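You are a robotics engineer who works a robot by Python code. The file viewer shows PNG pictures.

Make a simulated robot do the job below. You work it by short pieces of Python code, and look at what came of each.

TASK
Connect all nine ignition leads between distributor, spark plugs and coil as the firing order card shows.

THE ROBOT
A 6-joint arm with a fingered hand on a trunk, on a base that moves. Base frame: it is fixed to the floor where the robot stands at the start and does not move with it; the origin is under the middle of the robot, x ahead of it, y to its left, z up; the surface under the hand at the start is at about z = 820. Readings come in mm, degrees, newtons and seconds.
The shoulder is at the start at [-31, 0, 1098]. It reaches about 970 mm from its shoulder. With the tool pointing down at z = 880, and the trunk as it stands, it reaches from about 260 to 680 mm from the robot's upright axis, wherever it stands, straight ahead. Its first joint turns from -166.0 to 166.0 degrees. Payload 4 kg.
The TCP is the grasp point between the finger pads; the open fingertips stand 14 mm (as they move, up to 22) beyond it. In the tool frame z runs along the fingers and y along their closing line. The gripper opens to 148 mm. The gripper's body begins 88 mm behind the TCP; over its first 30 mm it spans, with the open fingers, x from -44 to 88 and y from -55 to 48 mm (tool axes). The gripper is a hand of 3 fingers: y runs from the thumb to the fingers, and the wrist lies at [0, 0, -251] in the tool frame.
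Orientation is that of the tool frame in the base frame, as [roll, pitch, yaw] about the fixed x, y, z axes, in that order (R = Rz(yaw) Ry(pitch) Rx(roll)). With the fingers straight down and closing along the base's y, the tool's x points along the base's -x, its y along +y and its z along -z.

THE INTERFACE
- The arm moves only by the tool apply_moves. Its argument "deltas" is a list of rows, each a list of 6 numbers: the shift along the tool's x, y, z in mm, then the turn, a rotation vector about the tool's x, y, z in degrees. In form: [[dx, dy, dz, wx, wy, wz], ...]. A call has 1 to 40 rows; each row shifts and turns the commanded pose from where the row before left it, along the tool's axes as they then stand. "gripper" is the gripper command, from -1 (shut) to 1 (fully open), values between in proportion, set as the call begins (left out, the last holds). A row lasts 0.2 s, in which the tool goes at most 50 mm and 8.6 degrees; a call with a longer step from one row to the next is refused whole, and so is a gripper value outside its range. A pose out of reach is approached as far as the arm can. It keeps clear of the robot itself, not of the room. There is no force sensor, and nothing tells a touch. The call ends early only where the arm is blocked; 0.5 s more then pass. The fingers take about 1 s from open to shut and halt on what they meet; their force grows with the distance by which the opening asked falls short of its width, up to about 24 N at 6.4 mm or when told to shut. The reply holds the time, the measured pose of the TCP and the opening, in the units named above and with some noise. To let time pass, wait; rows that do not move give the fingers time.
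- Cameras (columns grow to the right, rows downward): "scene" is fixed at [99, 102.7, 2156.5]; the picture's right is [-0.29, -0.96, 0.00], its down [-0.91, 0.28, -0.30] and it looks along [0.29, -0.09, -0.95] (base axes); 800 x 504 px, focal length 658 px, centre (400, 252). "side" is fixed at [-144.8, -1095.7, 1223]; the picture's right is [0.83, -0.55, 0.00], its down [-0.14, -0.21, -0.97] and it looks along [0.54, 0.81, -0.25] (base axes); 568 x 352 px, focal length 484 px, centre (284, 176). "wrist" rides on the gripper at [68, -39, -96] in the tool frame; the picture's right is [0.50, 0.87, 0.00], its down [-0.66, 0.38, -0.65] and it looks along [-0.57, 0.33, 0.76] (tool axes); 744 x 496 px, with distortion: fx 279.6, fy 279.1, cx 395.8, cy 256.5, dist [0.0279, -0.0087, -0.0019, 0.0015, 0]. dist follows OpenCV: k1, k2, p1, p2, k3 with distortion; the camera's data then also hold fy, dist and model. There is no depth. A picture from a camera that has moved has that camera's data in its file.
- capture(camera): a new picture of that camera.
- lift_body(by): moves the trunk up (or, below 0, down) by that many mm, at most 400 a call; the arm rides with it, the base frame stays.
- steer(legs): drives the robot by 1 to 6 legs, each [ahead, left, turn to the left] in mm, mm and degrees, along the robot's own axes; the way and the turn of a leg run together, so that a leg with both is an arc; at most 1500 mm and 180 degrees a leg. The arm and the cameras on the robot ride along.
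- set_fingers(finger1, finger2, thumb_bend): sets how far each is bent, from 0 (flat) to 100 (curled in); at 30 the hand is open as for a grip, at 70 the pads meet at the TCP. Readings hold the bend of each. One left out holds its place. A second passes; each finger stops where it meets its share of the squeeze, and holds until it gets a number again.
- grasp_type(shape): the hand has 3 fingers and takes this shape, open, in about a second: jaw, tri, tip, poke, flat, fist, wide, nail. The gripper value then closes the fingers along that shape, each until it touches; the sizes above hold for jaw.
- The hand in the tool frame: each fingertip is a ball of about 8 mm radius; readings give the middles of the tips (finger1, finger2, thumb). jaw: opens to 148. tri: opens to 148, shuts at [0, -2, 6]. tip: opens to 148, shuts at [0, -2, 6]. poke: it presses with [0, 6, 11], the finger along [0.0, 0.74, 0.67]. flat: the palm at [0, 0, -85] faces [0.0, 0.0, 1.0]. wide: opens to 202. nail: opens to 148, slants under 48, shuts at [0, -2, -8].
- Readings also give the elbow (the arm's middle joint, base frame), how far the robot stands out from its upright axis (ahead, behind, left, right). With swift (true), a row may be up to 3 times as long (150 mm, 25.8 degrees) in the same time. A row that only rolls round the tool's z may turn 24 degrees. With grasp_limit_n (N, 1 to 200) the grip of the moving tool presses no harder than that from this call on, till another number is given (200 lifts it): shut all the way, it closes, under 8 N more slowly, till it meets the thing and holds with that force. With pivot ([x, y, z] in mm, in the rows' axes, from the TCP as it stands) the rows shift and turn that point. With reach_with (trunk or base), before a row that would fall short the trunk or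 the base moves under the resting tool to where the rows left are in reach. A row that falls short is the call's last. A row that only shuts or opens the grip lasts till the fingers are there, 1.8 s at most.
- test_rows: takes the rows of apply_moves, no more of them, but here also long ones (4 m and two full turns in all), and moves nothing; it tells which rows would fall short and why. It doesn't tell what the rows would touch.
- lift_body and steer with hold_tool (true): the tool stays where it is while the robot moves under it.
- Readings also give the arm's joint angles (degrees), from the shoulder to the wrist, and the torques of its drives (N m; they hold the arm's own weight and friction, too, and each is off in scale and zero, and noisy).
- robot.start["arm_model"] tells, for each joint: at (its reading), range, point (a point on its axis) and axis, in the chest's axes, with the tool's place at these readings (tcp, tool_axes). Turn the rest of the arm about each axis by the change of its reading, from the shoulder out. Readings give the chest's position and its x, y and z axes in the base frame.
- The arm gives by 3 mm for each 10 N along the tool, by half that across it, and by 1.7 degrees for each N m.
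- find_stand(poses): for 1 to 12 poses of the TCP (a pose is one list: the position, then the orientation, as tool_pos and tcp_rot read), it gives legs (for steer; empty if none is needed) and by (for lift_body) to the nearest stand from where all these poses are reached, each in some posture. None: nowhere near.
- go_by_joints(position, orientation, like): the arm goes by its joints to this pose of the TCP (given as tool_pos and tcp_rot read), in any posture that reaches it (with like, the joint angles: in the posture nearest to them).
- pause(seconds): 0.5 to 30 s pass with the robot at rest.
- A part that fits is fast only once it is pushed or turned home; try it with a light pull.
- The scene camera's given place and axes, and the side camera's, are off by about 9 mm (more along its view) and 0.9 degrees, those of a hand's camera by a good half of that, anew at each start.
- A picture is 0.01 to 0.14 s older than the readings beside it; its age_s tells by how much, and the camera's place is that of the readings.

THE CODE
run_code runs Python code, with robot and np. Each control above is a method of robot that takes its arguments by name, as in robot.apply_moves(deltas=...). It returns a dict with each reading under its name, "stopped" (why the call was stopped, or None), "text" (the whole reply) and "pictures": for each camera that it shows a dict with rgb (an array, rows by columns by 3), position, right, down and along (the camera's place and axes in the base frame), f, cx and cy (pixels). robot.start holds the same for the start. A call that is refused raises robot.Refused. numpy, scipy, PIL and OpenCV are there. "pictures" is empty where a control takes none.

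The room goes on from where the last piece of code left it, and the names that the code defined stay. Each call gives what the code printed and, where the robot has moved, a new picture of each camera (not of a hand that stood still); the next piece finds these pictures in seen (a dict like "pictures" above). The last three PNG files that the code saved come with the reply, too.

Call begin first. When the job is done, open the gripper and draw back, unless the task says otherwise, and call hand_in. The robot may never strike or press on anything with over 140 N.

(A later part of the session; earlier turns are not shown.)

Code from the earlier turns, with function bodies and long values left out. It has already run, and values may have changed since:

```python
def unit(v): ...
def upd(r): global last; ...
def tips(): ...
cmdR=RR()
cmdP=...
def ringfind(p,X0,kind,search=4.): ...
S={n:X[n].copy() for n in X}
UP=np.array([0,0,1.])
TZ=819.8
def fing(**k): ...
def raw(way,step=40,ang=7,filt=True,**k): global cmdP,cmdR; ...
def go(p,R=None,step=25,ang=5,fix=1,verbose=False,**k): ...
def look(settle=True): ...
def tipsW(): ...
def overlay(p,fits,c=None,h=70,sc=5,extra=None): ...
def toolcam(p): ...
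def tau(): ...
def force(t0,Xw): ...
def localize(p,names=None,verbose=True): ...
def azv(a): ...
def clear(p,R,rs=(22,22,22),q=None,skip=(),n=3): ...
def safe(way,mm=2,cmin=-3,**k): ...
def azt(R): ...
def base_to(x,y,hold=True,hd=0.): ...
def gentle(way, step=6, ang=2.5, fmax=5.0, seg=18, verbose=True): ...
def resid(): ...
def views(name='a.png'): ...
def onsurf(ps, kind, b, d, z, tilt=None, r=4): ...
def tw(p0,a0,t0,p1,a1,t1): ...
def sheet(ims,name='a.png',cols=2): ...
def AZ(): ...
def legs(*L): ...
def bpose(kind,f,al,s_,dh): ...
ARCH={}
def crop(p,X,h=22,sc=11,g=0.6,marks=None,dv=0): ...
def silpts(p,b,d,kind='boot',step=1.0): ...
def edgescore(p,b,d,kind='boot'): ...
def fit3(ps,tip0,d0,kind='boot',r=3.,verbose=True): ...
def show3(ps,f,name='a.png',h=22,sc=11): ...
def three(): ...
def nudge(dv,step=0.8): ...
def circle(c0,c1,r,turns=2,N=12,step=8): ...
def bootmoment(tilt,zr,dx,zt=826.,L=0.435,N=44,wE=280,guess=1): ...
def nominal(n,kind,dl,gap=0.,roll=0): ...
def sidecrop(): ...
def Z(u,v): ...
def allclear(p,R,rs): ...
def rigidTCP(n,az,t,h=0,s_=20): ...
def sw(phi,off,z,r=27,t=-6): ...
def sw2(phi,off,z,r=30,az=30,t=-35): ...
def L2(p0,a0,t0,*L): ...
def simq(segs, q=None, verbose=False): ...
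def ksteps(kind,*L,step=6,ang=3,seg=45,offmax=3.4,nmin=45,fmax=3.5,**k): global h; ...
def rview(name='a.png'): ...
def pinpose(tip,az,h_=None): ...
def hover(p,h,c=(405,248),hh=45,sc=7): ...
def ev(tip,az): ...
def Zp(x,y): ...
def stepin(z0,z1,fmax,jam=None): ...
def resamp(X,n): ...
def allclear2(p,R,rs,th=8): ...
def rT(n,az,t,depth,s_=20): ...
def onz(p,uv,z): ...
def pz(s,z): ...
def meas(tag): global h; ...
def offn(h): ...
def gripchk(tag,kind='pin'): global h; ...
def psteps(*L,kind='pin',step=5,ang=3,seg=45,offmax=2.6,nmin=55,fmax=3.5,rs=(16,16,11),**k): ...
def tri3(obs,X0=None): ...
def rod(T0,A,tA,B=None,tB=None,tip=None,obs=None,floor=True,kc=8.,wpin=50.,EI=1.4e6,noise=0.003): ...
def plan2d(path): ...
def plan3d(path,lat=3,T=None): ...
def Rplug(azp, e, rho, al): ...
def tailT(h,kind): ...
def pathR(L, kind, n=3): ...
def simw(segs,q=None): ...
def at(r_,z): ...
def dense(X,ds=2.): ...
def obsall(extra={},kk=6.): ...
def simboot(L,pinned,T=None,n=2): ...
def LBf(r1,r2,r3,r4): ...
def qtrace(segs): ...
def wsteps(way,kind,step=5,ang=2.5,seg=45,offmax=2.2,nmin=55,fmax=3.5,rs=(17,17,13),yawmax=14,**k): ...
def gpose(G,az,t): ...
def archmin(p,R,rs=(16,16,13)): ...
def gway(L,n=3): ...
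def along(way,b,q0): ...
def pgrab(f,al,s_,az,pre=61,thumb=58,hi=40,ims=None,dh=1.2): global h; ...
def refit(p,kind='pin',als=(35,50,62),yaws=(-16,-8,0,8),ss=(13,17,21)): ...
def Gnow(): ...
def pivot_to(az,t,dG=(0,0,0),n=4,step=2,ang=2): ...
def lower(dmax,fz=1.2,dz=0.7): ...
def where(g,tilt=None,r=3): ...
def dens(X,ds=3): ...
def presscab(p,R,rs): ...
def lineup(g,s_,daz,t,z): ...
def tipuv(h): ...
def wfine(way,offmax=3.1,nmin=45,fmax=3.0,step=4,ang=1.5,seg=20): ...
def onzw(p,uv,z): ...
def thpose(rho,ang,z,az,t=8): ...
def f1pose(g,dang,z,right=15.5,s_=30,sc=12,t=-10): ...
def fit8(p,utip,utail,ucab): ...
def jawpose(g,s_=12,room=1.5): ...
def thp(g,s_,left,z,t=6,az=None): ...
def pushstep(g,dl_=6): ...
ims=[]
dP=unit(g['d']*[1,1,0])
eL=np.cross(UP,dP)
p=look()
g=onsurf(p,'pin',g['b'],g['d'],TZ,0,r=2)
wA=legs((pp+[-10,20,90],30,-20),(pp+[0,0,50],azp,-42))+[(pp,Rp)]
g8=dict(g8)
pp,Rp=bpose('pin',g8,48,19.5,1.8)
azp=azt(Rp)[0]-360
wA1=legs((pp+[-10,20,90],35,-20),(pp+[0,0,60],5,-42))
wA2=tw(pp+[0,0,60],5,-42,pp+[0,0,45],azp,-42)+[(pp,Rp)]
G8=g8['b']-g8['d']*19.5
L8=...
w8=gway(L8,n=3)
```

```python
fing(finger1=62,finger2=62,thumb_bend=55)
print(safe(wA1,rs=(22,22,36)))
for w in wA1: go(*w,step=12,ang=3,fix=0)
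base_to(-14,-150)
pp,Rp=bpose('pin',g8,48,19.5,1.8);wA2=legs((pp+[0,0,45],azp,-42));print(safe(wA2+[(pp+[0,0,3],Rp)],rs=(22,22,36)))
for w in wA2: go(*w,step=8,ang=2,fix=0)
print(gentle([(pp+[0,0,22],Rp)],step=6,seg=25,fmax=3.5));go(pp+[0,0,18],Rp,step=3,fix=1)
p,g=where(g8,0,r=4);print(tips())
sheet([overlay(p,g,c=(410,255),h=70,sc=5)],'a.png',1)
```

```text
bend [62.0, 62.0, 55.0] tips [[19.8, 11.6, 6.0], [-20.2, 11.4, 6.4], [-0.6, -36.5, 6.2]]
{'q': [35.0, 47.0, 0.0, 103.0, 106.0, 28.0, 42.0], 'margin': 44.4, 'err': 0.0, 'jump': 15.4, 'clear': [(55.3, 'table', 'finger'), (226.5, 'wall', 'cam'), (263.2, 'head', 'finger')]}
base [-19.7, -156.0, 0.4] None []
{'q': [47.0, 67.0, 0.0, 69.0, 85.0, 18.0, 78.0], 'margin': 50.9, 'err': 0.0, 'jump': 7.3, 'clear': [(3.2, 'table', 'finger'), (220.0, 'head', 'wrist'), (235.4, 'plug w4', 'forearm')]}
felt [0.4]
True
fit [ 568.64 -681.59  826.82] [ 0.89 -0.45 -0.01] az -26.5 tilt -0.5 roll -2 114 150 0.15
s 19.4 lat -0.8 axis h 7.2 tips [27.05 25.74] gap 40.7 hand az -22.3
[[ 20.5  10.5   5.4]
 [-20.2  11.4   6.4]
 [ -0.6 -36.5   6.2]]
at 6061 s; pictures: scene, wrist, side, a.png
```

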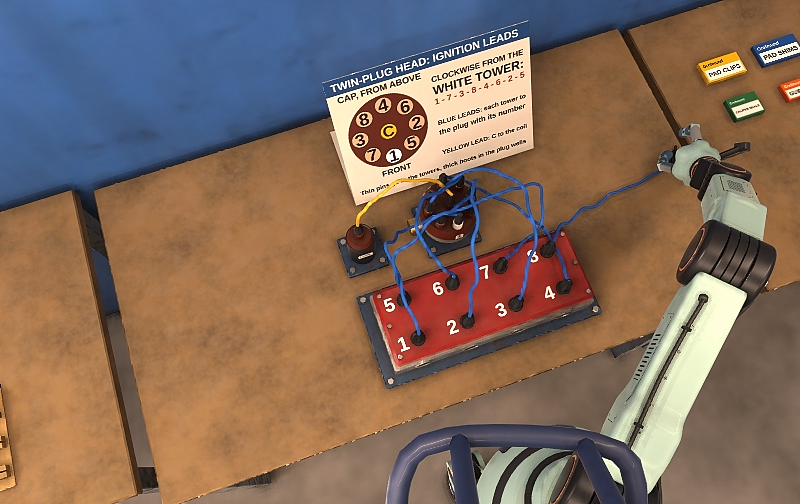

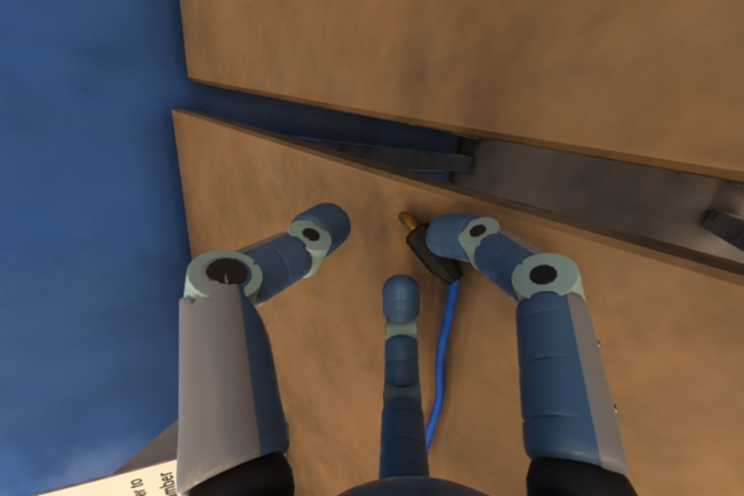

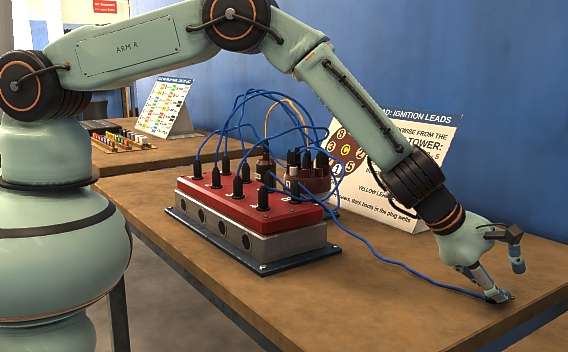

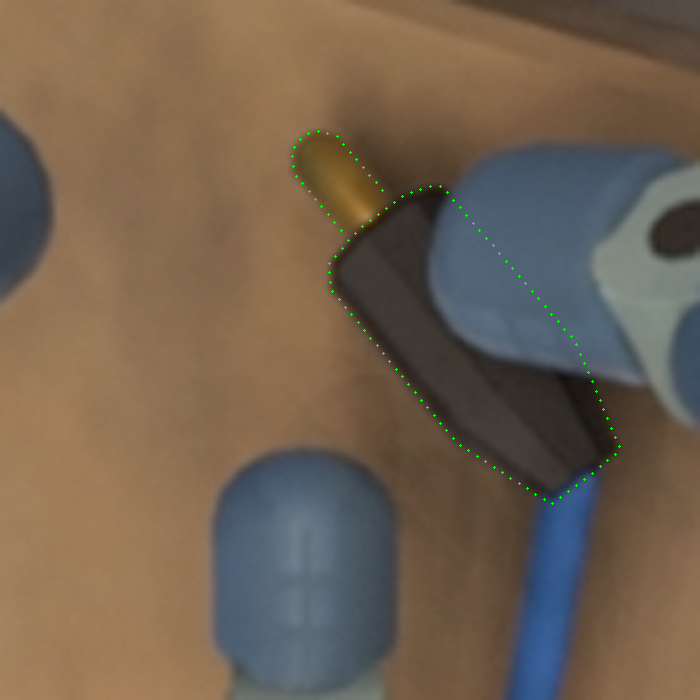

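```python
fing(finger1=63.6,finger2=63.6);upd(robot.pause(seconds=0.5))
pp,Rp=lineup(g,20.5,1.5,-42,18);raw([(pp,Rp)],1.5,1.5,filt=False)
p,g=where(g,0,r=2)
pp,Rp=lineup(g,20.5,1.5,-42,13);raw([(pp,Rp)],1.5,1.5,filt=False)
F=lower(5.4,1.2,0.6)
p,g=where(g,0,r=2);print(tips())
sheet([overlay(p,g,c=(410,255),h=60,sc=5)],'a.png',1)
```

```text
bend [63.0, 63.0, 55.0] tips [[18.6, 11.5, 6.1], [-18.5, 10.7, 5.7], [-0.6, -36.5, 6.2]]
fit [ 570.8  -682.35  827.28] [ 0.89 -0.45 -0.  ] az -26.9 tilt -0.0 roll -1 110 154 0.13
s 22.8 lat -0.5 axis h 7.5 tips [17.58 18.42] gap 37.1 hand az -25.0
0.6:-0.5 1.2:-0.3 1.8:-0.7 2.4:-0.0 3.0:-0.3 3.6:0.6 4.2:2.1 tips h [9.1 9.2]
fit [ 569.43 -681.46  826.71] [ 0.91 -0.41 -0.01] az -24.4 tilt -0.6 roll -1 119 162 0.15
s 19.2 lat 0.7 axis h 7.1 tips [8.71 9.21] gap 37.2 hand az -25.4
[[ 18.6  11.9   5.3]
 [-18.6  10.6   5.8]
 [ -0.6 -36.5   6.2]]
at 6070 s; pictures: scene, wrist, side, a.png
```

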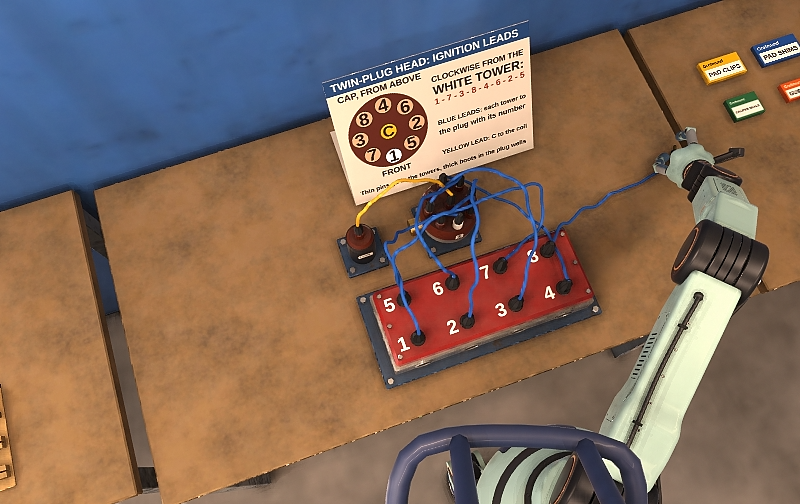

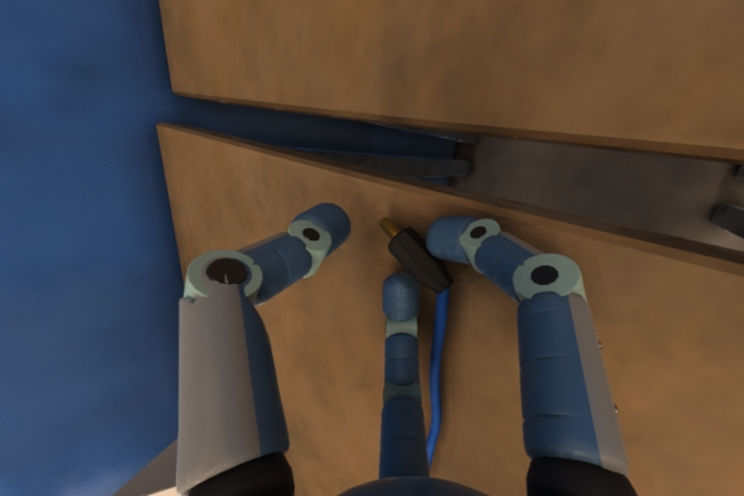

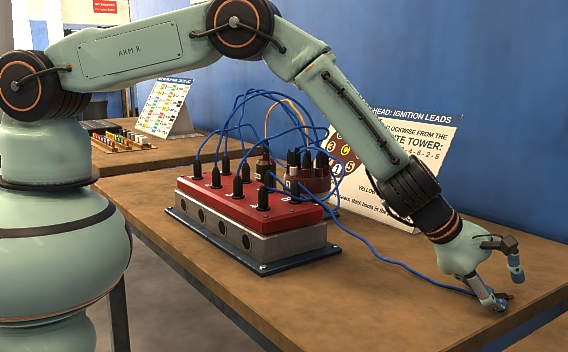

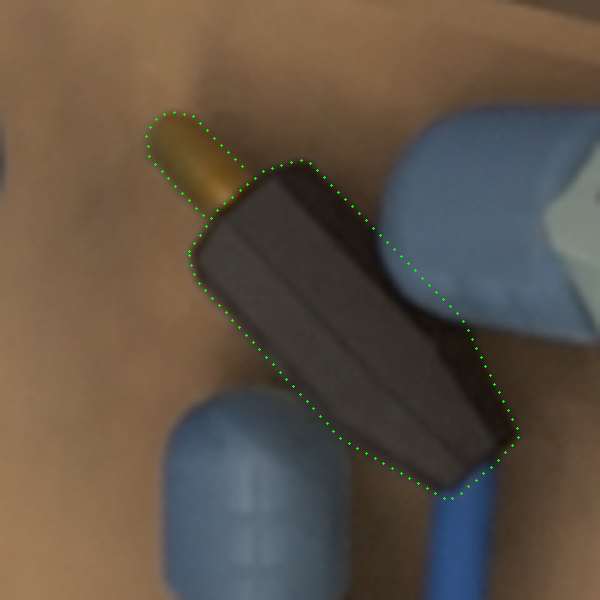

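```python
dP=unit(g['d']*[1,1,0]);eL=np.cross(UP,dP)
raw([(cmdP+[0,0,0.9],None)],1,1,filt=False);raw([(cmdP-dP*2-eL*0.5,None)],1,1,filt=False)
fing(thumb_bend=65.3)
t0=tau();fing(finger1=70,finger2=70);print(force(t0,Gnow()))
h=dict(b=cmdR.T@(g['b']+g['d']*3-cmdP),F=cmdR.T@g['F']);p=gripchk('closed');print(tipsW()[:2,2]-TZ)
sheet([overlay(h['q'],h,c=(410,255),h=60,sc=5)],'a.png',1)
```

```text
bend [63.0, 63.0, 64.0] tips [[17.6, 10.8, 6.1], [-18.6, 10.5, 6.3], [-0.6, -18.1, 6.1]]
bend [64.0, 65.0, 64.0] tips [[14.2, 5.7, 9.8], [-12.7, 5.1, 9.4], [-0.6, -18.1, 6.1]]
[ 0.69 -0.46 -0.58]
closed [ 554. -675.  841.] az -25 t -42 al 46.8 yaw -1.6 s 18.9 offn 1.0 n 86 gap 26.9 th -18.1
[10.42 11.11]
at 6073 s; pictures: scene, wrist, side, a.png
```

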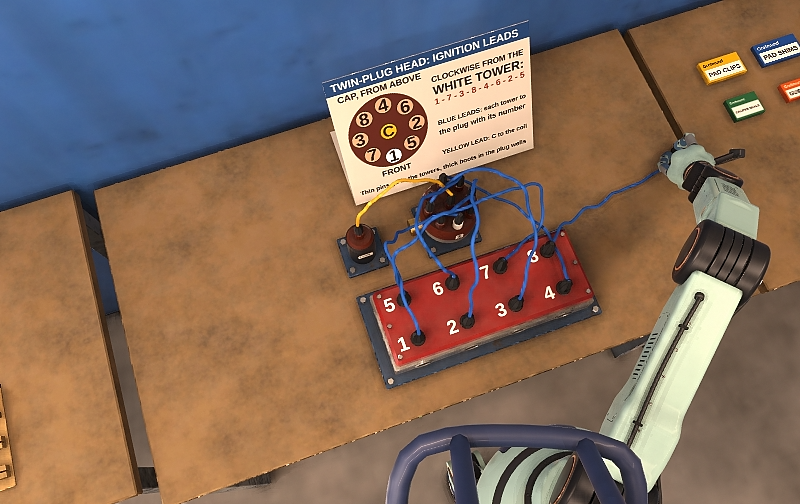

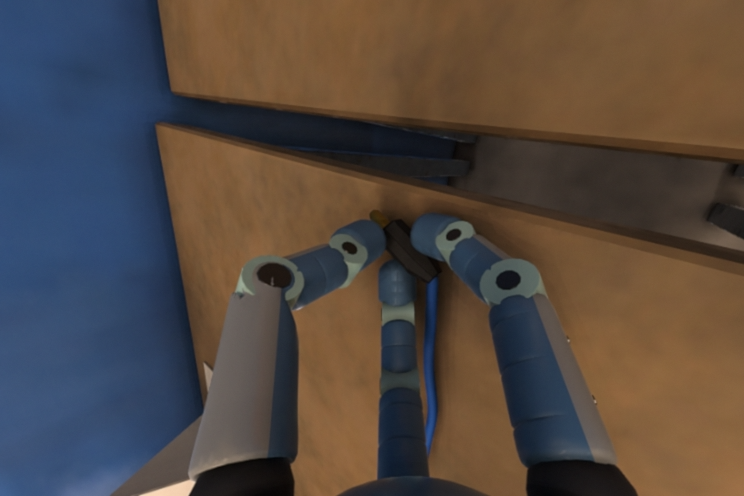

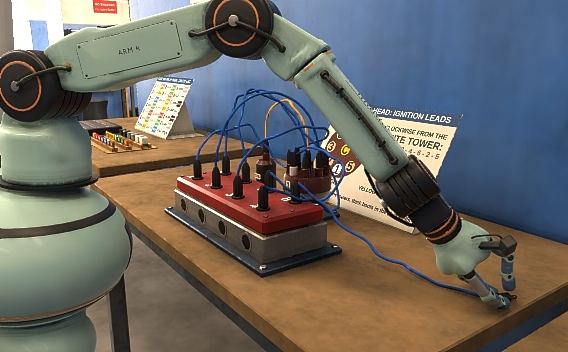

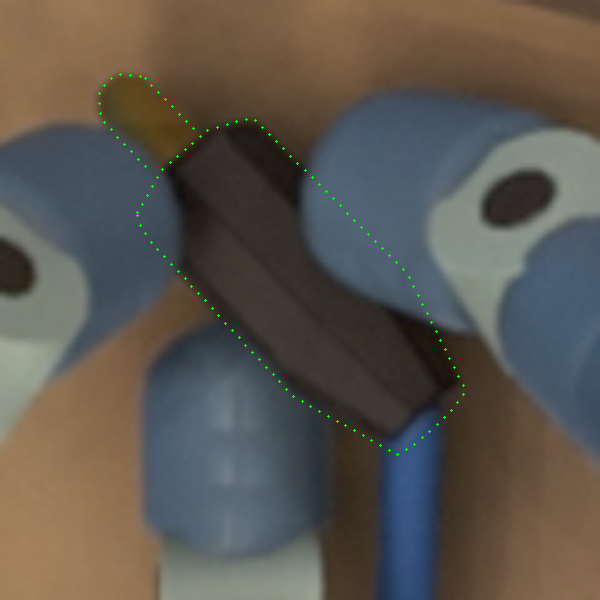

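```python
p0_=cmdP.copy();t0=tau();log=[]
for z in np.arange(0.6,3.7,0.6):
    raw([(p0_-[0,0,z],None)],2,1,filt=False);F=force(t0,Gnow());log.append('%.1f:%.1f'%(Gnow()[2]-TZ,F[2]))
    if F[2]>3.5: break
print(log);p=gripchk('pressed');print(tips(),tipuv(h))
raw([(cmdP+[0,0,4],None),(cmdP+[-2,4,12],None)],2,1);p=gripchk('lifted');print(tips(),tipuv(h));pL=p
sheet([overlay(h['q'],h,c=(410,255),h=60,sc=5)],'a.png',1)
```

```text
['10.6:1.3', '10.0:1.5', '9.4:2.3', '8.8:2.7', '9.6:3.1', '9.0:3.3']
pressed [ 554. -675.  838.] az -25 t -42 al 47.2 yaw -1.3 s 19.5 offn 2.4 n 79 gap 27.6 th -18.1
[[ 13.8   3.7   8.5]
 [-13.8   3.4   9. ]
 [ -0.6 -18.1   6.1]] [[369.2, 211.42], [385.95, 229.11], [432.41, 278.07]]
lifted [ 551. -670.  849.] az -25 t -42 al 47.5 yaw -0.9 s 19.4 offn 1.6 n 83 gap 28.4 th -18.1
[[ 14.5   5.4   9.2]
 [-13.8   3.4   9. ]
 [ -0.6 -18.1   6.1]] [[370.11, 211.35], [386.93, 229.19], [433.5, 278.48]]
at 6077 s; pictures: scene, wrist, side, a.png
```

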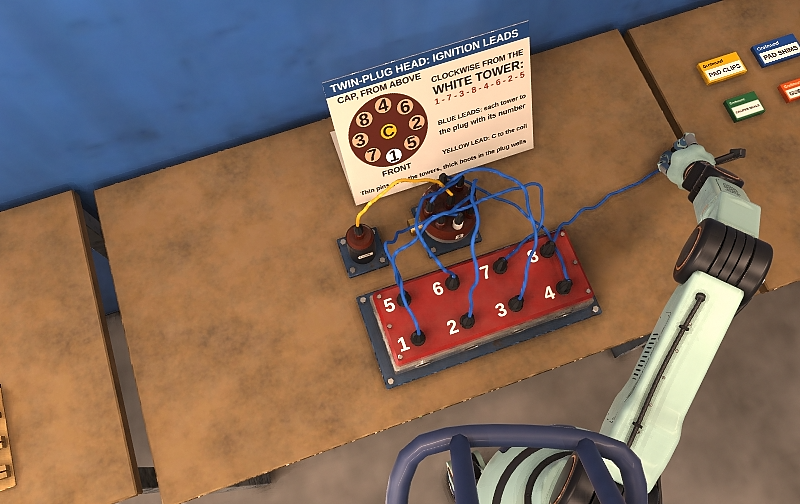

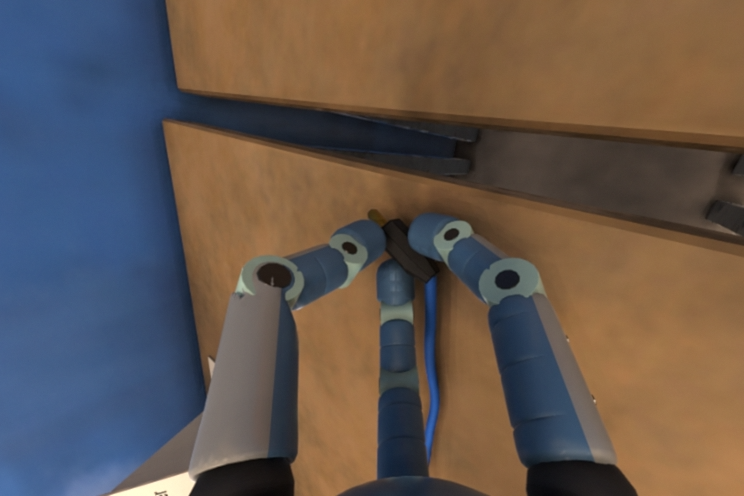

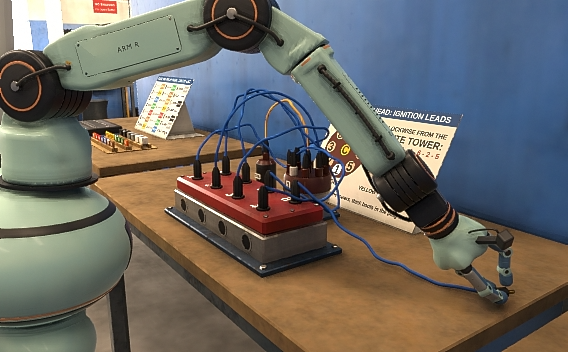

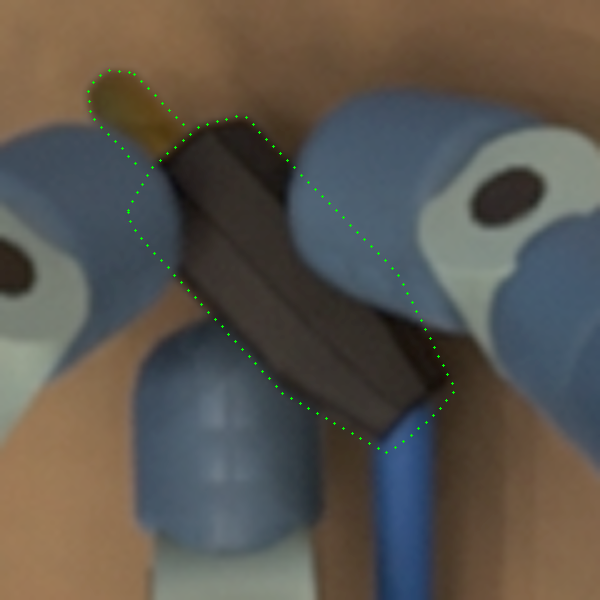

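```python
L8=[(Gnow(),AZ(),-42),((540,-635,900),-14,-40),((525,-550,990),-6,-32),((520,-440,1060),5,-17),((562,-360,1090),28,6),((595,-300,1095),45,22),((612,-220,1092),65,39),((618,-160,1082),70,45)]
w8=gway(L8,n=3)
L8b=[((618,-160,1082),70,45),((616,-122,1055),66,46),((604,-104,1022),60,47),((590,-103,1002),56,47),((582,-105.7,994),55,47.5),((582,-105.7,965),55,47.5)]
w8b=gway(L8b,n=2)
for b2 in (60,90,120): print(b2,simw([((-19.7,-156),w8[:9]),((-14,-57),w8[9:]),((-11,b2),w8b)]))
for w in w8[9::2]+w8b: print(w[0].round(0),np.round(azt(w[1])),archmin(w[0],w[1],(16,16,17)),clear(w[0],w[1],(16,16,17),None,('towers','plug T8'),2))
print(safe(w8[:9],rs=(16,16,17)))
ok=wfine(w8[:9],seg=45,step=5,ang=2);print(ok)
sheet([overlay(h['q'],h,c=(410,255),h=60,sc=5)],'a.png',1)
```

```text
60 [(39, 13, [33, 31, 0, 87, 17, 46, 133]), (-90, 12, [-5, 62, 0, 34, -41, 100, 116]), (13, 3, [1, 72, 0, 35, -38, 99, 129])]
90 [(39, 13, [33, 31, 0, 87, 17, 46, 133]), (-90, 12, [-5, 62, 0, 34, -41, 100, 116]), (14, 3, [3, 72, 0, 34, -39, 98, 127])]
120 [(39, 13, [33, 31, 0, 87, 17, 46, 133]), (-90, 12, [-5, 62, 0, 34, -41, 100, 116]), (15, 3, [6, 73, 0, 32, -40, 97, 124])]
[ 538. -412. 1079.] [13. -9.] (118, '7', 'f2') [(166.8, 'plug w8', 'finger'), (170.4, 'head', 'finger')]
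[ 568. -357. 1098.] [28.  6.] (97, '3', 'f2') [(172.1, 'card', 'cam'), (177.5, 'plug T2', 'finger')]
[ 590. -315. 1100.] [39. 17.] (81, '3', 'f2') [(129.6, 'card', 'cam'), (146.8, 'plug T2', 'finger')]
[ 606. -266. 1099.] [52. 28.] (65, '3', 'f2') [(96.6, 'card', 'cam'), (112.2, 'plug T6', 'finger')]
[ 616. -211. 1095.] [65. 39.] (55, '3', 'f2') [(73.2, 'card', 'cam'), (82.3, 'plug T6', 'finger')]
[ 620. -171. 1087.] [68. 43.] (52, '2', 'f2') [(61.9, 'card', 'cam'), (69.3, 'plug T4', 'finger')]
[ 621. -131. 1070.] [68. 46.] (40, '6', 'f2') [(47.4, 'card', 'cam'), (50.6, 'plug T4', 'finger')]
[ 620. -113. 1057.] [66. 46.] (23, 'Y', 'f2') [(38.0, 'card', 'cam'), (45.1, 'plug T4', 'finger')]
[ 615. -104. 1040.] [63. 46.] (9, 'Y', 'f2') [(30.9, 'card', 'cam'), (37.5, 'plug T4', 'finger')]
[ 609.  -95. 1023.] [60. 47.] (10, 'Y', 'f2') [(24.1, 'card', 'cam'), (28.7, 'plug T4', 'finger')]
[ 602.  -95. 1013.] [58. 47.] (13, 'Y', 'f2') [(19.6, 'plug T4', 'finger'), (23.4, 'card', 'cam')]
[ 596.  -94. 1003.] [56. 47.] (17, '3', 'f2') [(13.5, 'plug T4', 'finger'), (15.2, 'plug T3', 'finger')]
[592. -96. 999.] [56. 47.] (12, '3', 'f2') [(10.1, 'plug T3', 'finger'), (11.0, 'plug T4', 'finger')]
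[588. -97. 995.] [55. 48.] (7, '3', 'f2') [(5.2, 'plug T3', 'finger'), (9.0, 'plug T4', 'finger')]
[588. -97. 981.] [55. 48.] (6, '3', 'f2') [(3.0, 'plug T3', 'finger'), (6.6, 'plug T4', 'finger')]
[588. -97. 966.] [55. 48.] (6, '3', 'f2') [(0.3, 'plug T3', 'finger'), (6.0, 'plug T4', 'finger')]
{'q': [33.0, 31.0, 0.0, 87.0, 17.0, 46.0, 133.0], 'margin': 39.3, 'err': 0.0, 'jump': 6.7, 'clear': [(32.2, 'table', 'finger'), (163.8, 'head', 'finger'), (166.4, 'plug w8', 'finger')]}
res 0.3 [ 548. -659.  870.] az -22 t -42 al 47.5 yaw -1.0 s 20.5 offn 1.7 n 102 gap 28.4 th -18.1
     [[370.27, 211.49], [386.79, 228.99], [432.5, 277.28]]
res 0.6 [ 544. -646.  891.] az -18 t -40 al 47.7 yaw -0.9 s 20.5 offn 1.7 n 100 gap 28.4 th -18.1
     [[370.12, 211.38], [386.71, 228.92], [432.49, 277.21]]
res 0.7 [ 539. -635.  910.] az -14 t -40 al 47.7 yaw -0.9 s 20.4 offn 1.7 n 101 gap 28.4 th -18.1
     [[370.18, 211.45], [386.77, 228.97], [432.62, 277.28]]
res 0.9 [ 534. -607.  942.] az -12 t -37 al 47.5 yaw -1.0 s 20.5 offn 1.8 n 100 gap 28.4 th -18.1
     [[370.24, 211.47], [386.8, 228.95], [432.57, 277.18]]
res 0.7 [ 531. -577.  969.] az -9 t -35 al 47.9 yaw -1.0 s 20.3 offn 1.8 n 96 gap 28.4 th -18.1
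     [[370.1, 211.49], [386.81, 229.03], [432.95, 277.33]]
res 0.6 [ 525. -551. 1001.] az -6 t -32 al 47.5 yaw -1.2 s 20.4 offn 1.8 n 82 gap 28.4 th -18.1
     [[370.12, 211.56], [386.74, 229.01], [432.73, 277.18]]
res 0.3 [ 524. -514. 1023.] az -2 t -27 al 47.7 yaw -1.0 s 20.6 offn 1.8 n 94 gap 28.4 th -18.1
     [[370.13, 211.39], [386.71, 228.85], [432.5, 276.96]]
res 0.7 [ 525. -476. 1046.] az 1 t -22 al 47.2 yaw -1.5 s 19.7 offn 1.8 n 81 gap 28.4 th -18.1
     [[370.25, 211.62], [386.98, 229.18], [433.45, 277.82]]
res 0.4 [ 522. -440. 1071.] az 5 t -17 al 47.6 yaw -0.8 s 19.8 offn 1.6 n 93 gap 28.4 th -18.1
     [[370.21, 211.35], [386.91, 229.11], [433.05, 278.08]]
True
at 6094 s; pictures: scene, wrist, side, a.png
```

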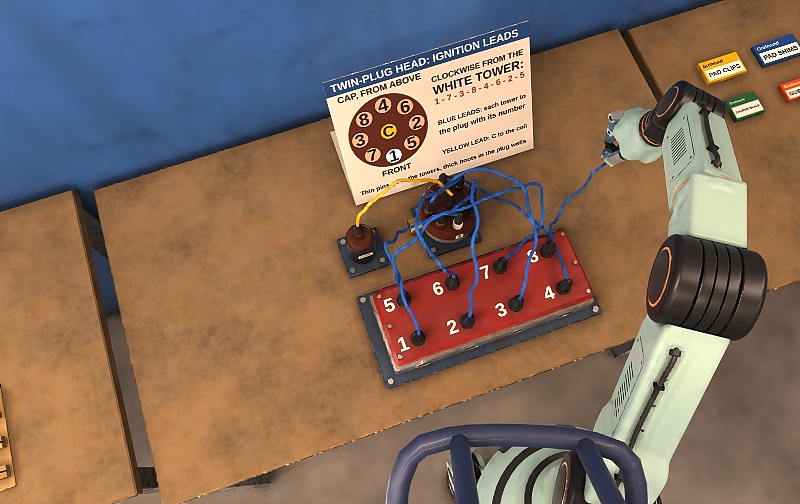

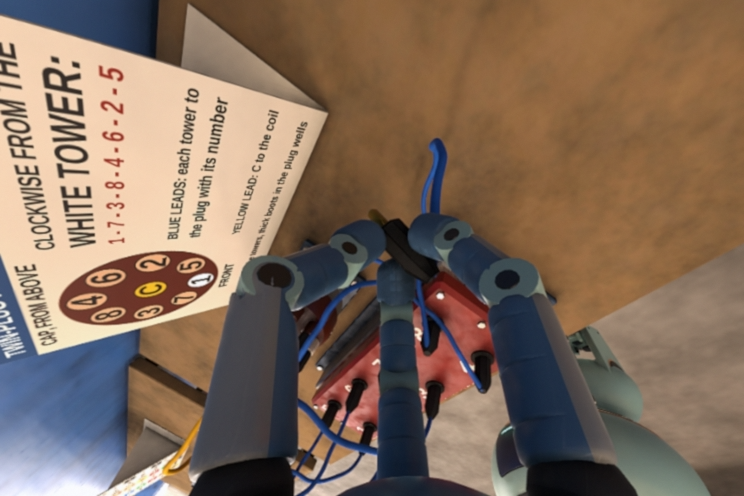

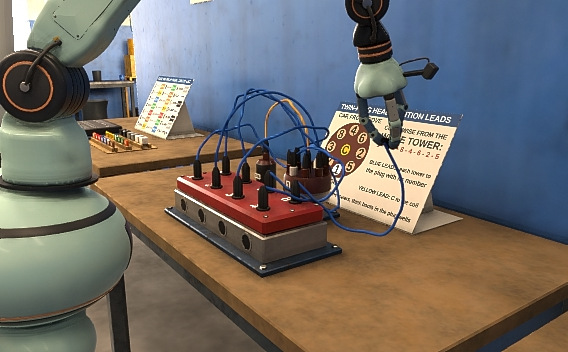

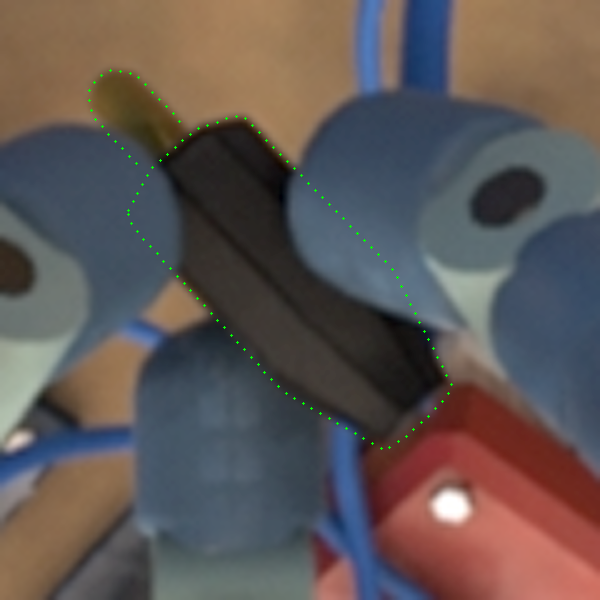

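```python
L8m=[(Gnow(),5,-17),((560,-360,1088),28,6),((595,-300,1092),45,22),((611,-220,1085),66,40),((618,-160,1072),71,46)]
w8m=gway(L8m,n=3)
L8b=[((618,-160,1072),71,46),((617,-122,1050),66,46),((606,-104,1022),60,47),((591,-102,1002),56,47),((582,-105.7,994),55,47.5),((582,-105.7,965),55,47.5)]
w8b=gway(L8b,n=2)
for b1 in (-57,-100,-130): print(b1,simw([((-13,b1),w8m),((-11,90),w8b)]))
print([(archmin(w[0],w[1],(16,16,17))) for w in w8m])
```

```text
-57 [(9, 14, [-6, 62, 0, 38, -41, 98, 117]), (13, 4, [3, 72, 0, 34, -39, 98, 127])]
-100 [(13, 11, [-9, 64, 0, 33, -41, 102, 118]), (13, 4, [3, 72, 0, 34, -39, 98, 127])]
-130 [(9, 11, [-12, 67, 0, 27, -41, 106, 118]), (11, 4, [3, 72, 0, 34, -39, 98, 127])]
[(118, '7', 'f2'), (108, '3', 'f2'), (96, '3', 'f2'), (87, '3', 'f2'), (79, '3', 'f2'), (73, '3', 'f2'), (62, '3', 'f2'), (53, '3', 'f2'), (48, '3', 'f2'), (47, '3', 'f2'), (48, '2', 'f2'), (52, '3', 'f2')]
at 6094 s; pictures: none, as the robot has not moved
```

```python
base_to(-13,-95);gripchk('base');print(tipuv(h))
print(safe(w8m,rs=(16,16,17)))
ok=wfine(w8m[:6],seg=30,step=4,ang=1.5);print(ok)
a,b=rview('b.png')
sheet([overlay(h['q'],h,c=(410,255),h=60,sc=5)],'a.png',1)
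```

```text
base [-15.0, -96.9, 0.2] None []
base [ 521. -441. 1071.] az 5 t -17 al 47.0 yaw -1.0 s 19.9 offn 1.6 n 93 gap 28.4 th -18.1
[[370.35, 211.41], [386.9, 229.08], [432.8, 277.98]]
{'q': [-9.0, 64.0, 0.0, 32.0, -41.0, 102.0, 118.0], 'margin': 12.6, 'err': 0.0, 'jump': 11.0, 'clear': [(51.9, 'card', 'cam'), (53.1, 'plug T4', 'finger'), (61.6, 'plug T6', 'finger')]}
res 0.5 [ 531. -425. 1076.] az 9 t -13 al 46.7 yaw -1.2 s 20.0 offn 1.5 n 91 gap 28.4 th -18.1
     [[370.42, 211.47], [386.88, 229.1], [432.63, 277.98]]
res 0.6 [ 538. -413. 1079.] az 12 t -9 al 46.9 yaw -1.1 s 20.8 offn 1.8 n 97 gap 28.4 th -18.1
     [[370.46, 211.21], [386.82, 228.64], [432.17, 276.86]]
res 0.5 [ 546. -399. 1084.] az 17 t -5 al 47.3 yaw -1.0 s 20.7 offn 1.8 n 94 gap 28.4 th -18.1
     [[370.36, 211.27], [386.81, 228.76], [432.32, 277.06]]
res 0.4 [ 552. -383. 1087.] az 20 t -2 al 45.5 yaw -1.9 s 20.7 offn 1.8 n 92 gap 28.4 th -18.1
     [[371.04, 211.61], [387.11, 228.84], [432.1, 276.96]]
res 0.3 [ 558. -371. 1091.] az 24 t 2 al 46.0 yaw -2.3 s 20.7 offn 1.8 n 89 gap 28.4 th -18.1
     [[369.69, 211.23], [386.1, 228.43], [432.05, 276.43]]
res 0.4 [ 566. -356. 1096.] az 28 t 6 al 46.8 yaw -1.4 s 20.7 offn 1.8 n 99 gap 28.4 th -18.1
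     [[369.57, 210.53], [386.09, 228.02], [431.99, 276.54]]
res 0.5 [ 578. -337. 1097.] az 33 t 11 al 49.8 yaw 0.7 s 19.7 offn 1.5 n 94 gap 28.4 th -18.1
     [[369.38, 210.51], [386.49, 228.73], [433.07, 278.23]]
res 0.5 [ 585. -325. 1096.] az 36 t 14 al 49.2 yaw 0.4 s 20.2 offn 1.5 n 92 gap 28.4 th -18.1
     [[369.36, 210.54], [386.26, 228.57], [432.4, 277.7]]
res 0.3 [ 590. -314. 1097.] az 40 t 17 al 49.6 yaw 0.8 s 20.4 offn 2.0 n 108 gap 28.4 th -18.1
     [[369.93, 210.11], [386.76, 228.17], [432.59, 277.19]]
res 0.4 [ 601. -294. 1098.] az 45 t 22 al 50.0 yaw 0.9 s 20.4 offn 2.0 n 98 gap 28.4 th -18.1
     [[369.59, 210.06], [386.56, 228.12], [432.61, 277.06]]
True
at 6110 s; pictures: scene, wrist, side, b.png, a.png
```

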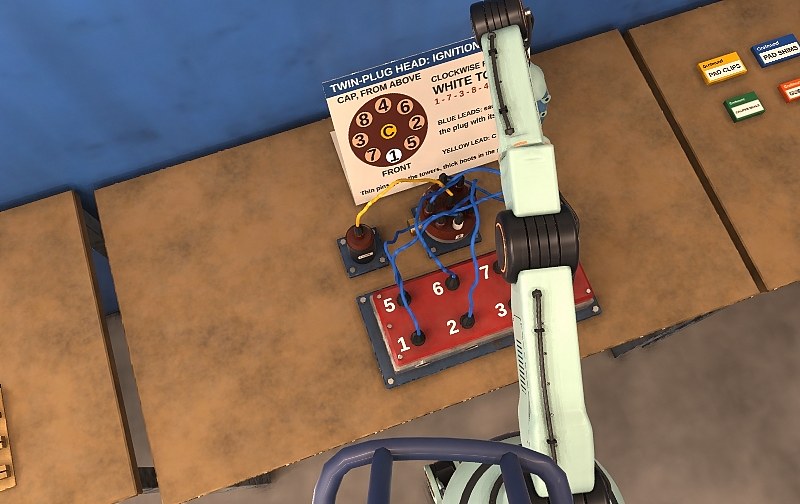

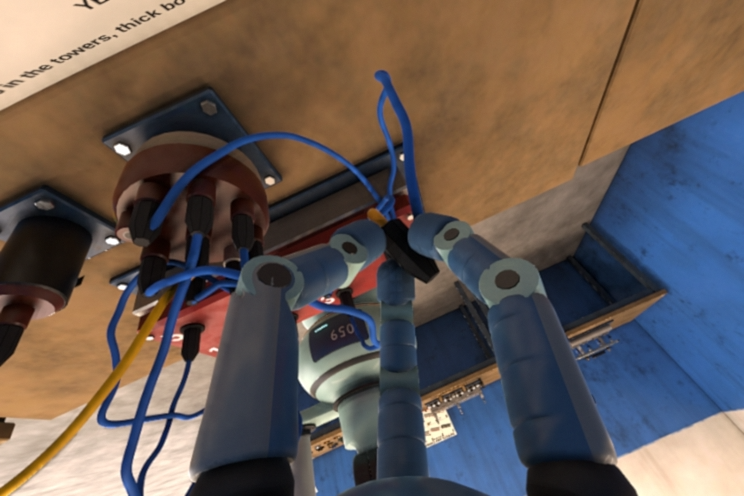

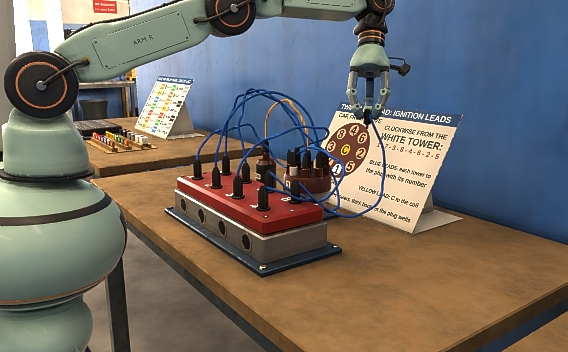

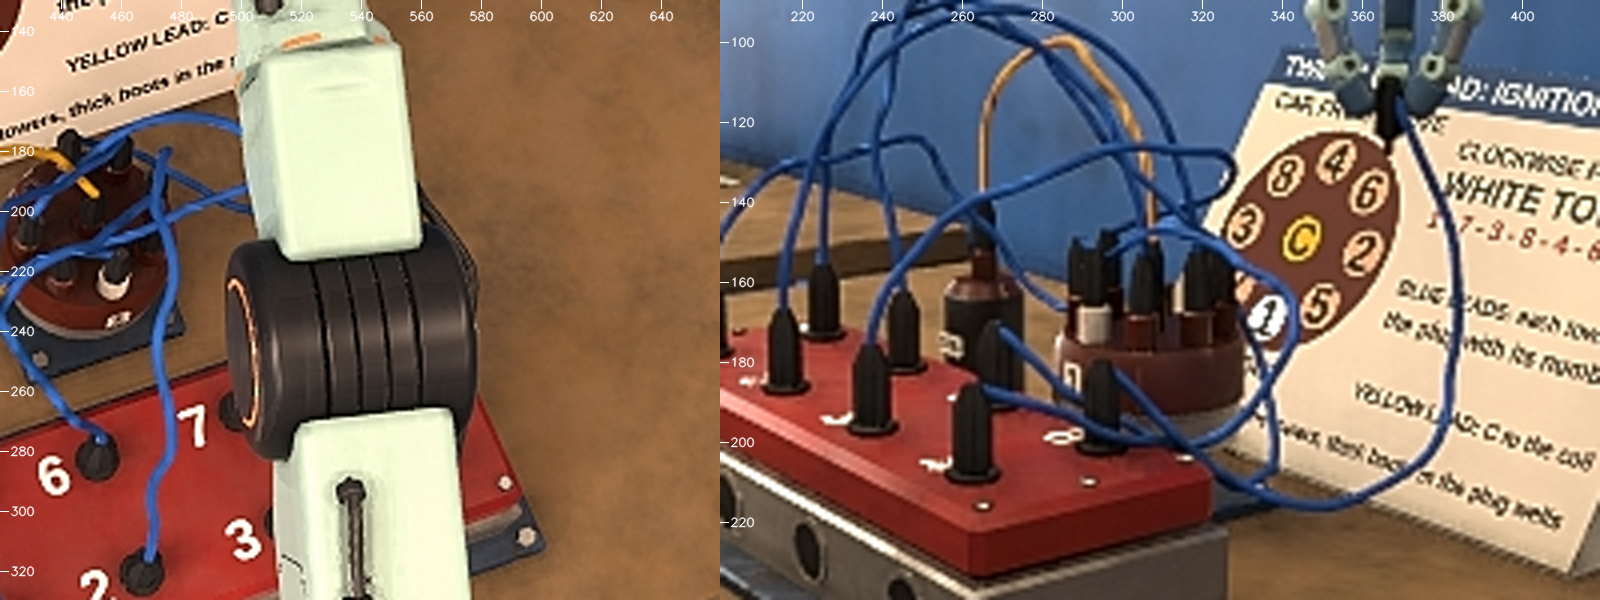

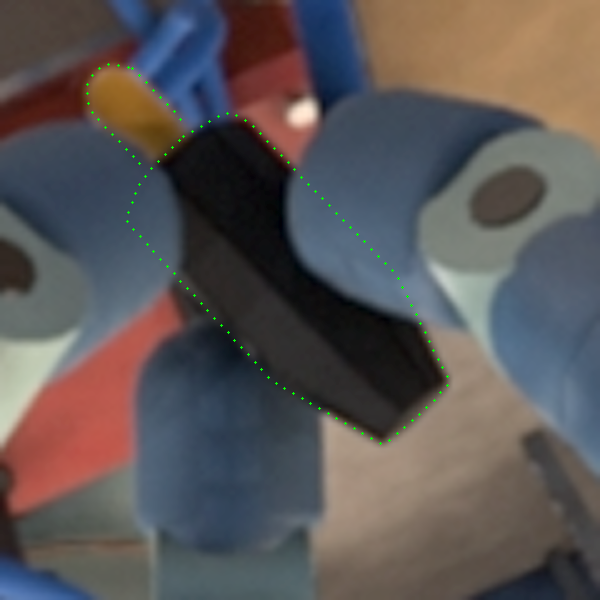

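```python
hI8=h;pI8=look(False)
ok=wfine(w8m[6:],seg=25,step=4,ang=1.5);print(ok)
if ok:
    base_to(-13,0);gripchk('base1');print(tipuv(h))
    base_to(-11,90);gripchk('base2');print(tipuv(h))
a,b=views('b.png')
sheet([overlay(h['q'],h,c=(410,255),h=60,sc=5)],'a.png',1)
```

```text
res 0.6 [ 604. -279. 1096.] az 49 t 25 al 51.2 yaw 1.7 s 20.3 offn 2.0 n 90 gap 28.4 th -18.1
     [[369.35, 209.71], [386.48, 228.01], [432.62, 277.17]]
res 0.5 [ 607. -266. 1094.] az 52 t 28 al 47.0 yaw -1.1 s 19.5 offn 1.8 n 83 gap 28.4 th -18.1
     [[370.61, 211.44], [387.24, 229.18], [433.42, 278.31]]
res 0.4 [ 609. -253. 1094.] az 56 t 31 al 49.8 yaw 0.9 s 19.1 offn 1.5 n 77 gap 28.4 th -18.1
     [[369.37, 210.37], [386.61, 228.85], [433.56, 279.04]]
res 0.4 [ 610. -238. 1090.] az 59 t 34 al 49.0 yaw 0.6 s 19.3 offn 1.2 n 96 gap 28.4 th -18.1
     [[369.41, 210.6], [386.45, 228.98], [433.08, 279.1]]
res 0.3 [ 612. -224. 1089.] az 62 t 37 al 50.2 yaw 0.7 s 19.7 offn 2.2 n 104 gap 28.4 th -18.1
     [[369.58, 210.17], [386.84, 228.38], [433.73, 277.76]]
res 0.4 [ 616. -211. 1087.] az 66 t 40 al 49.9 yaw 0.4 s 19.7 offn 2.2 n 100 gap 28.4 th -18.1
     [[369.61, 210.29], [386.82, 228.41], [433.71, 277.65]]
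res 0.3 [ 617. -191. 1083.] az 68 t 42 al 50.8 yaw 1.1 s 19.8 offn 2.9 n 99 gap 28.4 th -18.1
     [[369.76, 209.29], [387.13, 227.62], [434.13, 277.06]]
res 0.6 [ 618. -170. 1079.] az 69 t 44 al 52.1 yaw 1.1 s 19.5 offn 1.6 n 98 gap 28.4 th -18.1
     [[367.87, 210.44], [385.71, 228.78], [433.7, 278.01]]
res 0.5 [ 622. -150. 1074.] az 71 t 46 al 49.4 yaw 0.9 s 19.2 offn 1.3 n 85 gap 28.4 th -18.1
     [[369.37, 210.34], [386.49, 228.83], [433.21, 279.16]]
True
base [-13.6, 7.7, -0.1] None []
base1 [ 621. -150. 1073.] az 70 t 46 al 49.4 yaw 0.6 s 19.5 offn 1.8 n 94 gap 28.4 th -18.1
[[369.63, 210.26], [386.75, 228.55], [433.48, 278.34]]
base [-10.8, 81.4, 0.1] None []
base2 [ 621. -154. 1074.] az 71 t 46 al 49.8 yaw 1.0 s 19.3 offn 1.0 n 87 gap 28.4 th -18.1
[[368.83, 210.48], [386.04, 228.96], [432.89, 279.16]]
at 6127 s; pictures: scene, wrist, side, b.png, a.png
```

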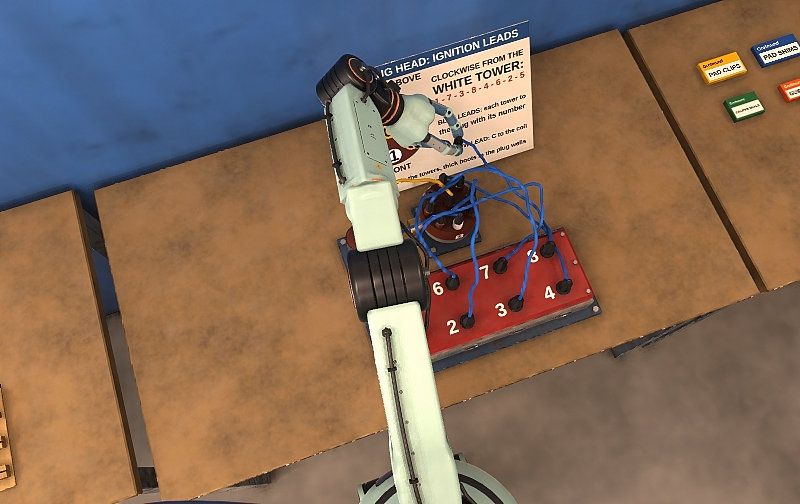

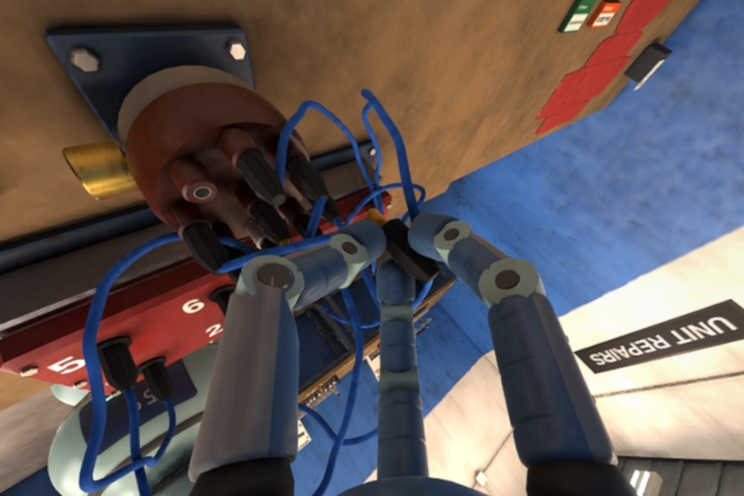

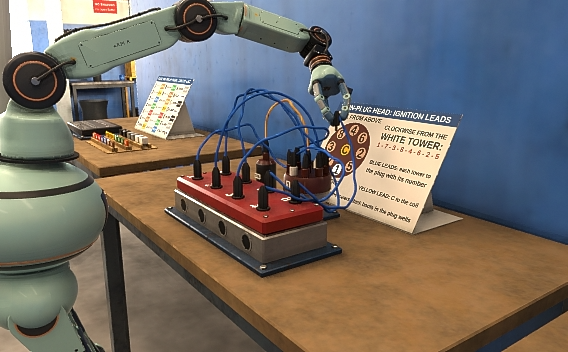

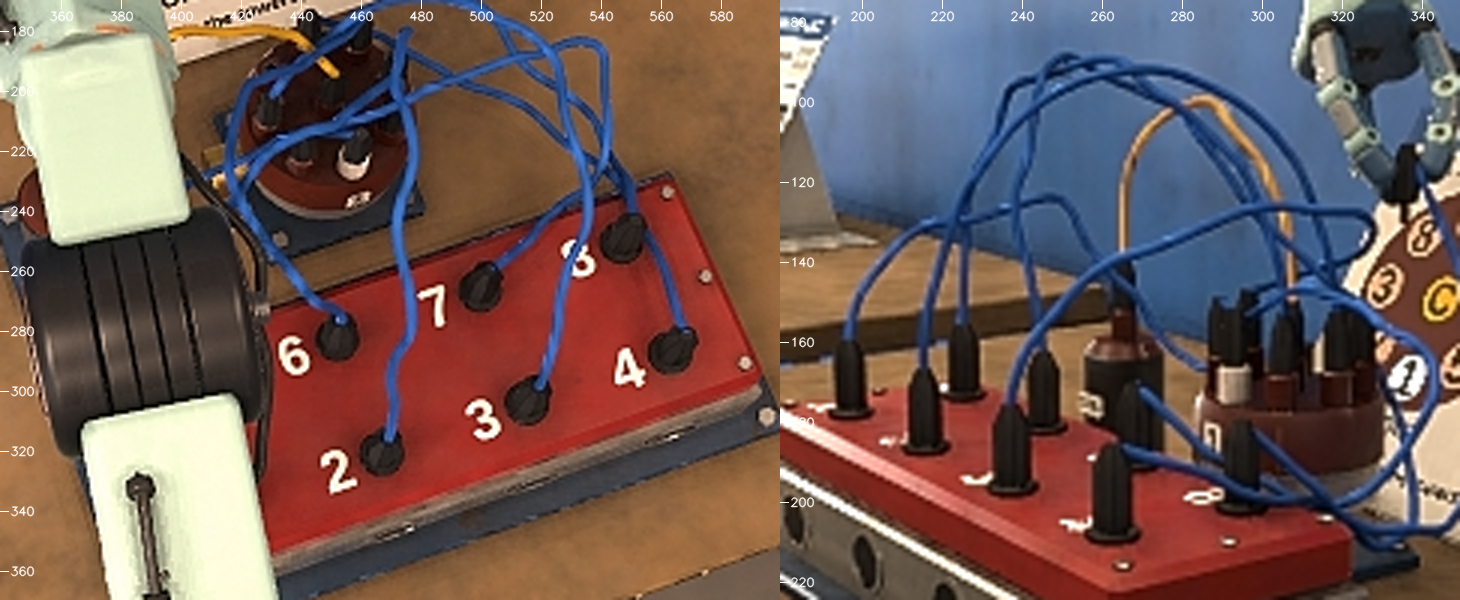

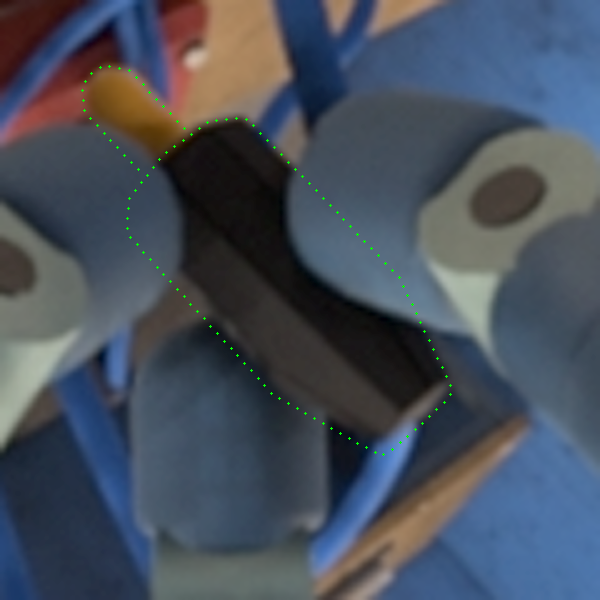

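```python
p=look();r8=ringfind(p,S['T8'],'t',6.);print(r8,r8[0]-S['T8'])
L8b=[(Gnow(),70.5,46),((617,-118,1050),66,47),((608,-98,1022),61,48),((594,-98,1002),57,49)]
w8b=gway(L8b,n=2);print(safe(w8b,rs=(16,16,17),skip=('towers',)))
ok=wfine(w8b,seg=15,step=3,ang=1.5,offmax=3.4);print(ok)
p=look();dl=localize(p)
a,b=views('b.png')
sheet([overlay(toolcam(p),hI8,c=(400,235),h=75,sc=6)],'a.png',1)
```

```text
(array([ 581.06, -105.28,  954.7 ]), np.float64(0.9197020426170258), np.float64(376.8320155875621)) [-0.6  0.4  0. ]
{'q': [1.0, 72.0, 0.0, 29.0, -41.0, 103.0, 123.0], 'margin': 12.5, 'err': 0.0, 'jump': 4.4, 'clear': [(17.3, 'card', 'cam'), (19.6, 'plug T3', 'finger'), (19.6, 'plug T4', 'finger')]}
res 0.1 [ 620. -143. 1068.] az 70 t 46 al 50.0 yaw 1.2 s 19.6 offn 1.6 n 101 gap 28.4 th -18.1
     [[369.37, 210.0], [386.5, 228.45], [433.03, 278.41]]
res 0.6 [ 623. -131. 1062.] az 68 t 47 al 50.1 yaw 1.2 s 19.5 offn 1.8 n 103 gap 28.4 th -18.1
     [[369.54, 209.93], [386.73, 228.37], [433.4, 278.3]]
res 0.0 [ 621. -119. 1056.] az 67 t 47 al 50.0 yaw 0.7 s 19.7 offn 2.3 n 95 gap 28.4 th -18.1
     [[369.66, 209.94], [386.88, 228.15], [433.71, 277.58]]
res 0.5 [ 621. -109. 1052.] az 66 t 47 al 50.4 yaw 1.0 s 19.5 offn 2.0 n 105 gap 28.4 th -18.1
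     [[369.41, 209.98], [386.73, 228.35], [433.72, 278.1]]
res 0.5 [ 618. -104. 1044.] az 65 t 47 al 50.6 yaw 0.8 s 19.7 offn 2.4 n 105 gap 28.4 th -18.1
     [[369.52, 209.95], [386.88, 228.19], [433.95, 277.52]]
res 0.5 [ 617.  -98. 1037.] az 64 t 47 al 50.3 yaw 0.8 s 19.6 offn 2.4 n 101 gap 28.4 th -18.1
     [[369.69, 209.8], [386.98, 228.07], [433.92, 277.57]]
res 0.6 [ 616.  -93. 1031.] az 62 t 48 al 46.1 yaw 2.8 s 16.7 offn -1.4 n 60 gap 28.4 th -18.1
     [[370.21, 209.88], [386.57, 229.99], [431.81, 285.44]]
res 0.4 [ 613.  -89. 1022.] az 61 t 48 al 50.9 yaw 1.1 s 19.6 offn 2.5 n 90 gap 28.4 th -18.1
     [[369.48, 209.71], [386.91, 228.02], [434.09, 277.44]]
res 0.5 [ 606.  -89. 1014.] az 59 t 48 al 49.9 yaw 0.4 s 19.7 offn 2.6 n 84 gap 28.4 th -18.1
     [[369.7, 209.86], [386.96, 228.0], [433.97, 277.29]]
res 0.1 [ 600.  -90. 1002.] az 57 t 49 al 47.8 yaw 0.5 s 18.6 offn 1.3 n 93 gap 28.4 th -18.1
     [[370.22, 210.28], [387.1, 228.88], [433.65, 280.02]]
True
rings [('T8', [-2.6, 0.7])] -> true minus believed [ 0.95 -1.25 -0.75]
at 6140 s; pictures: scene, wrist, side, b.png, a.png
```

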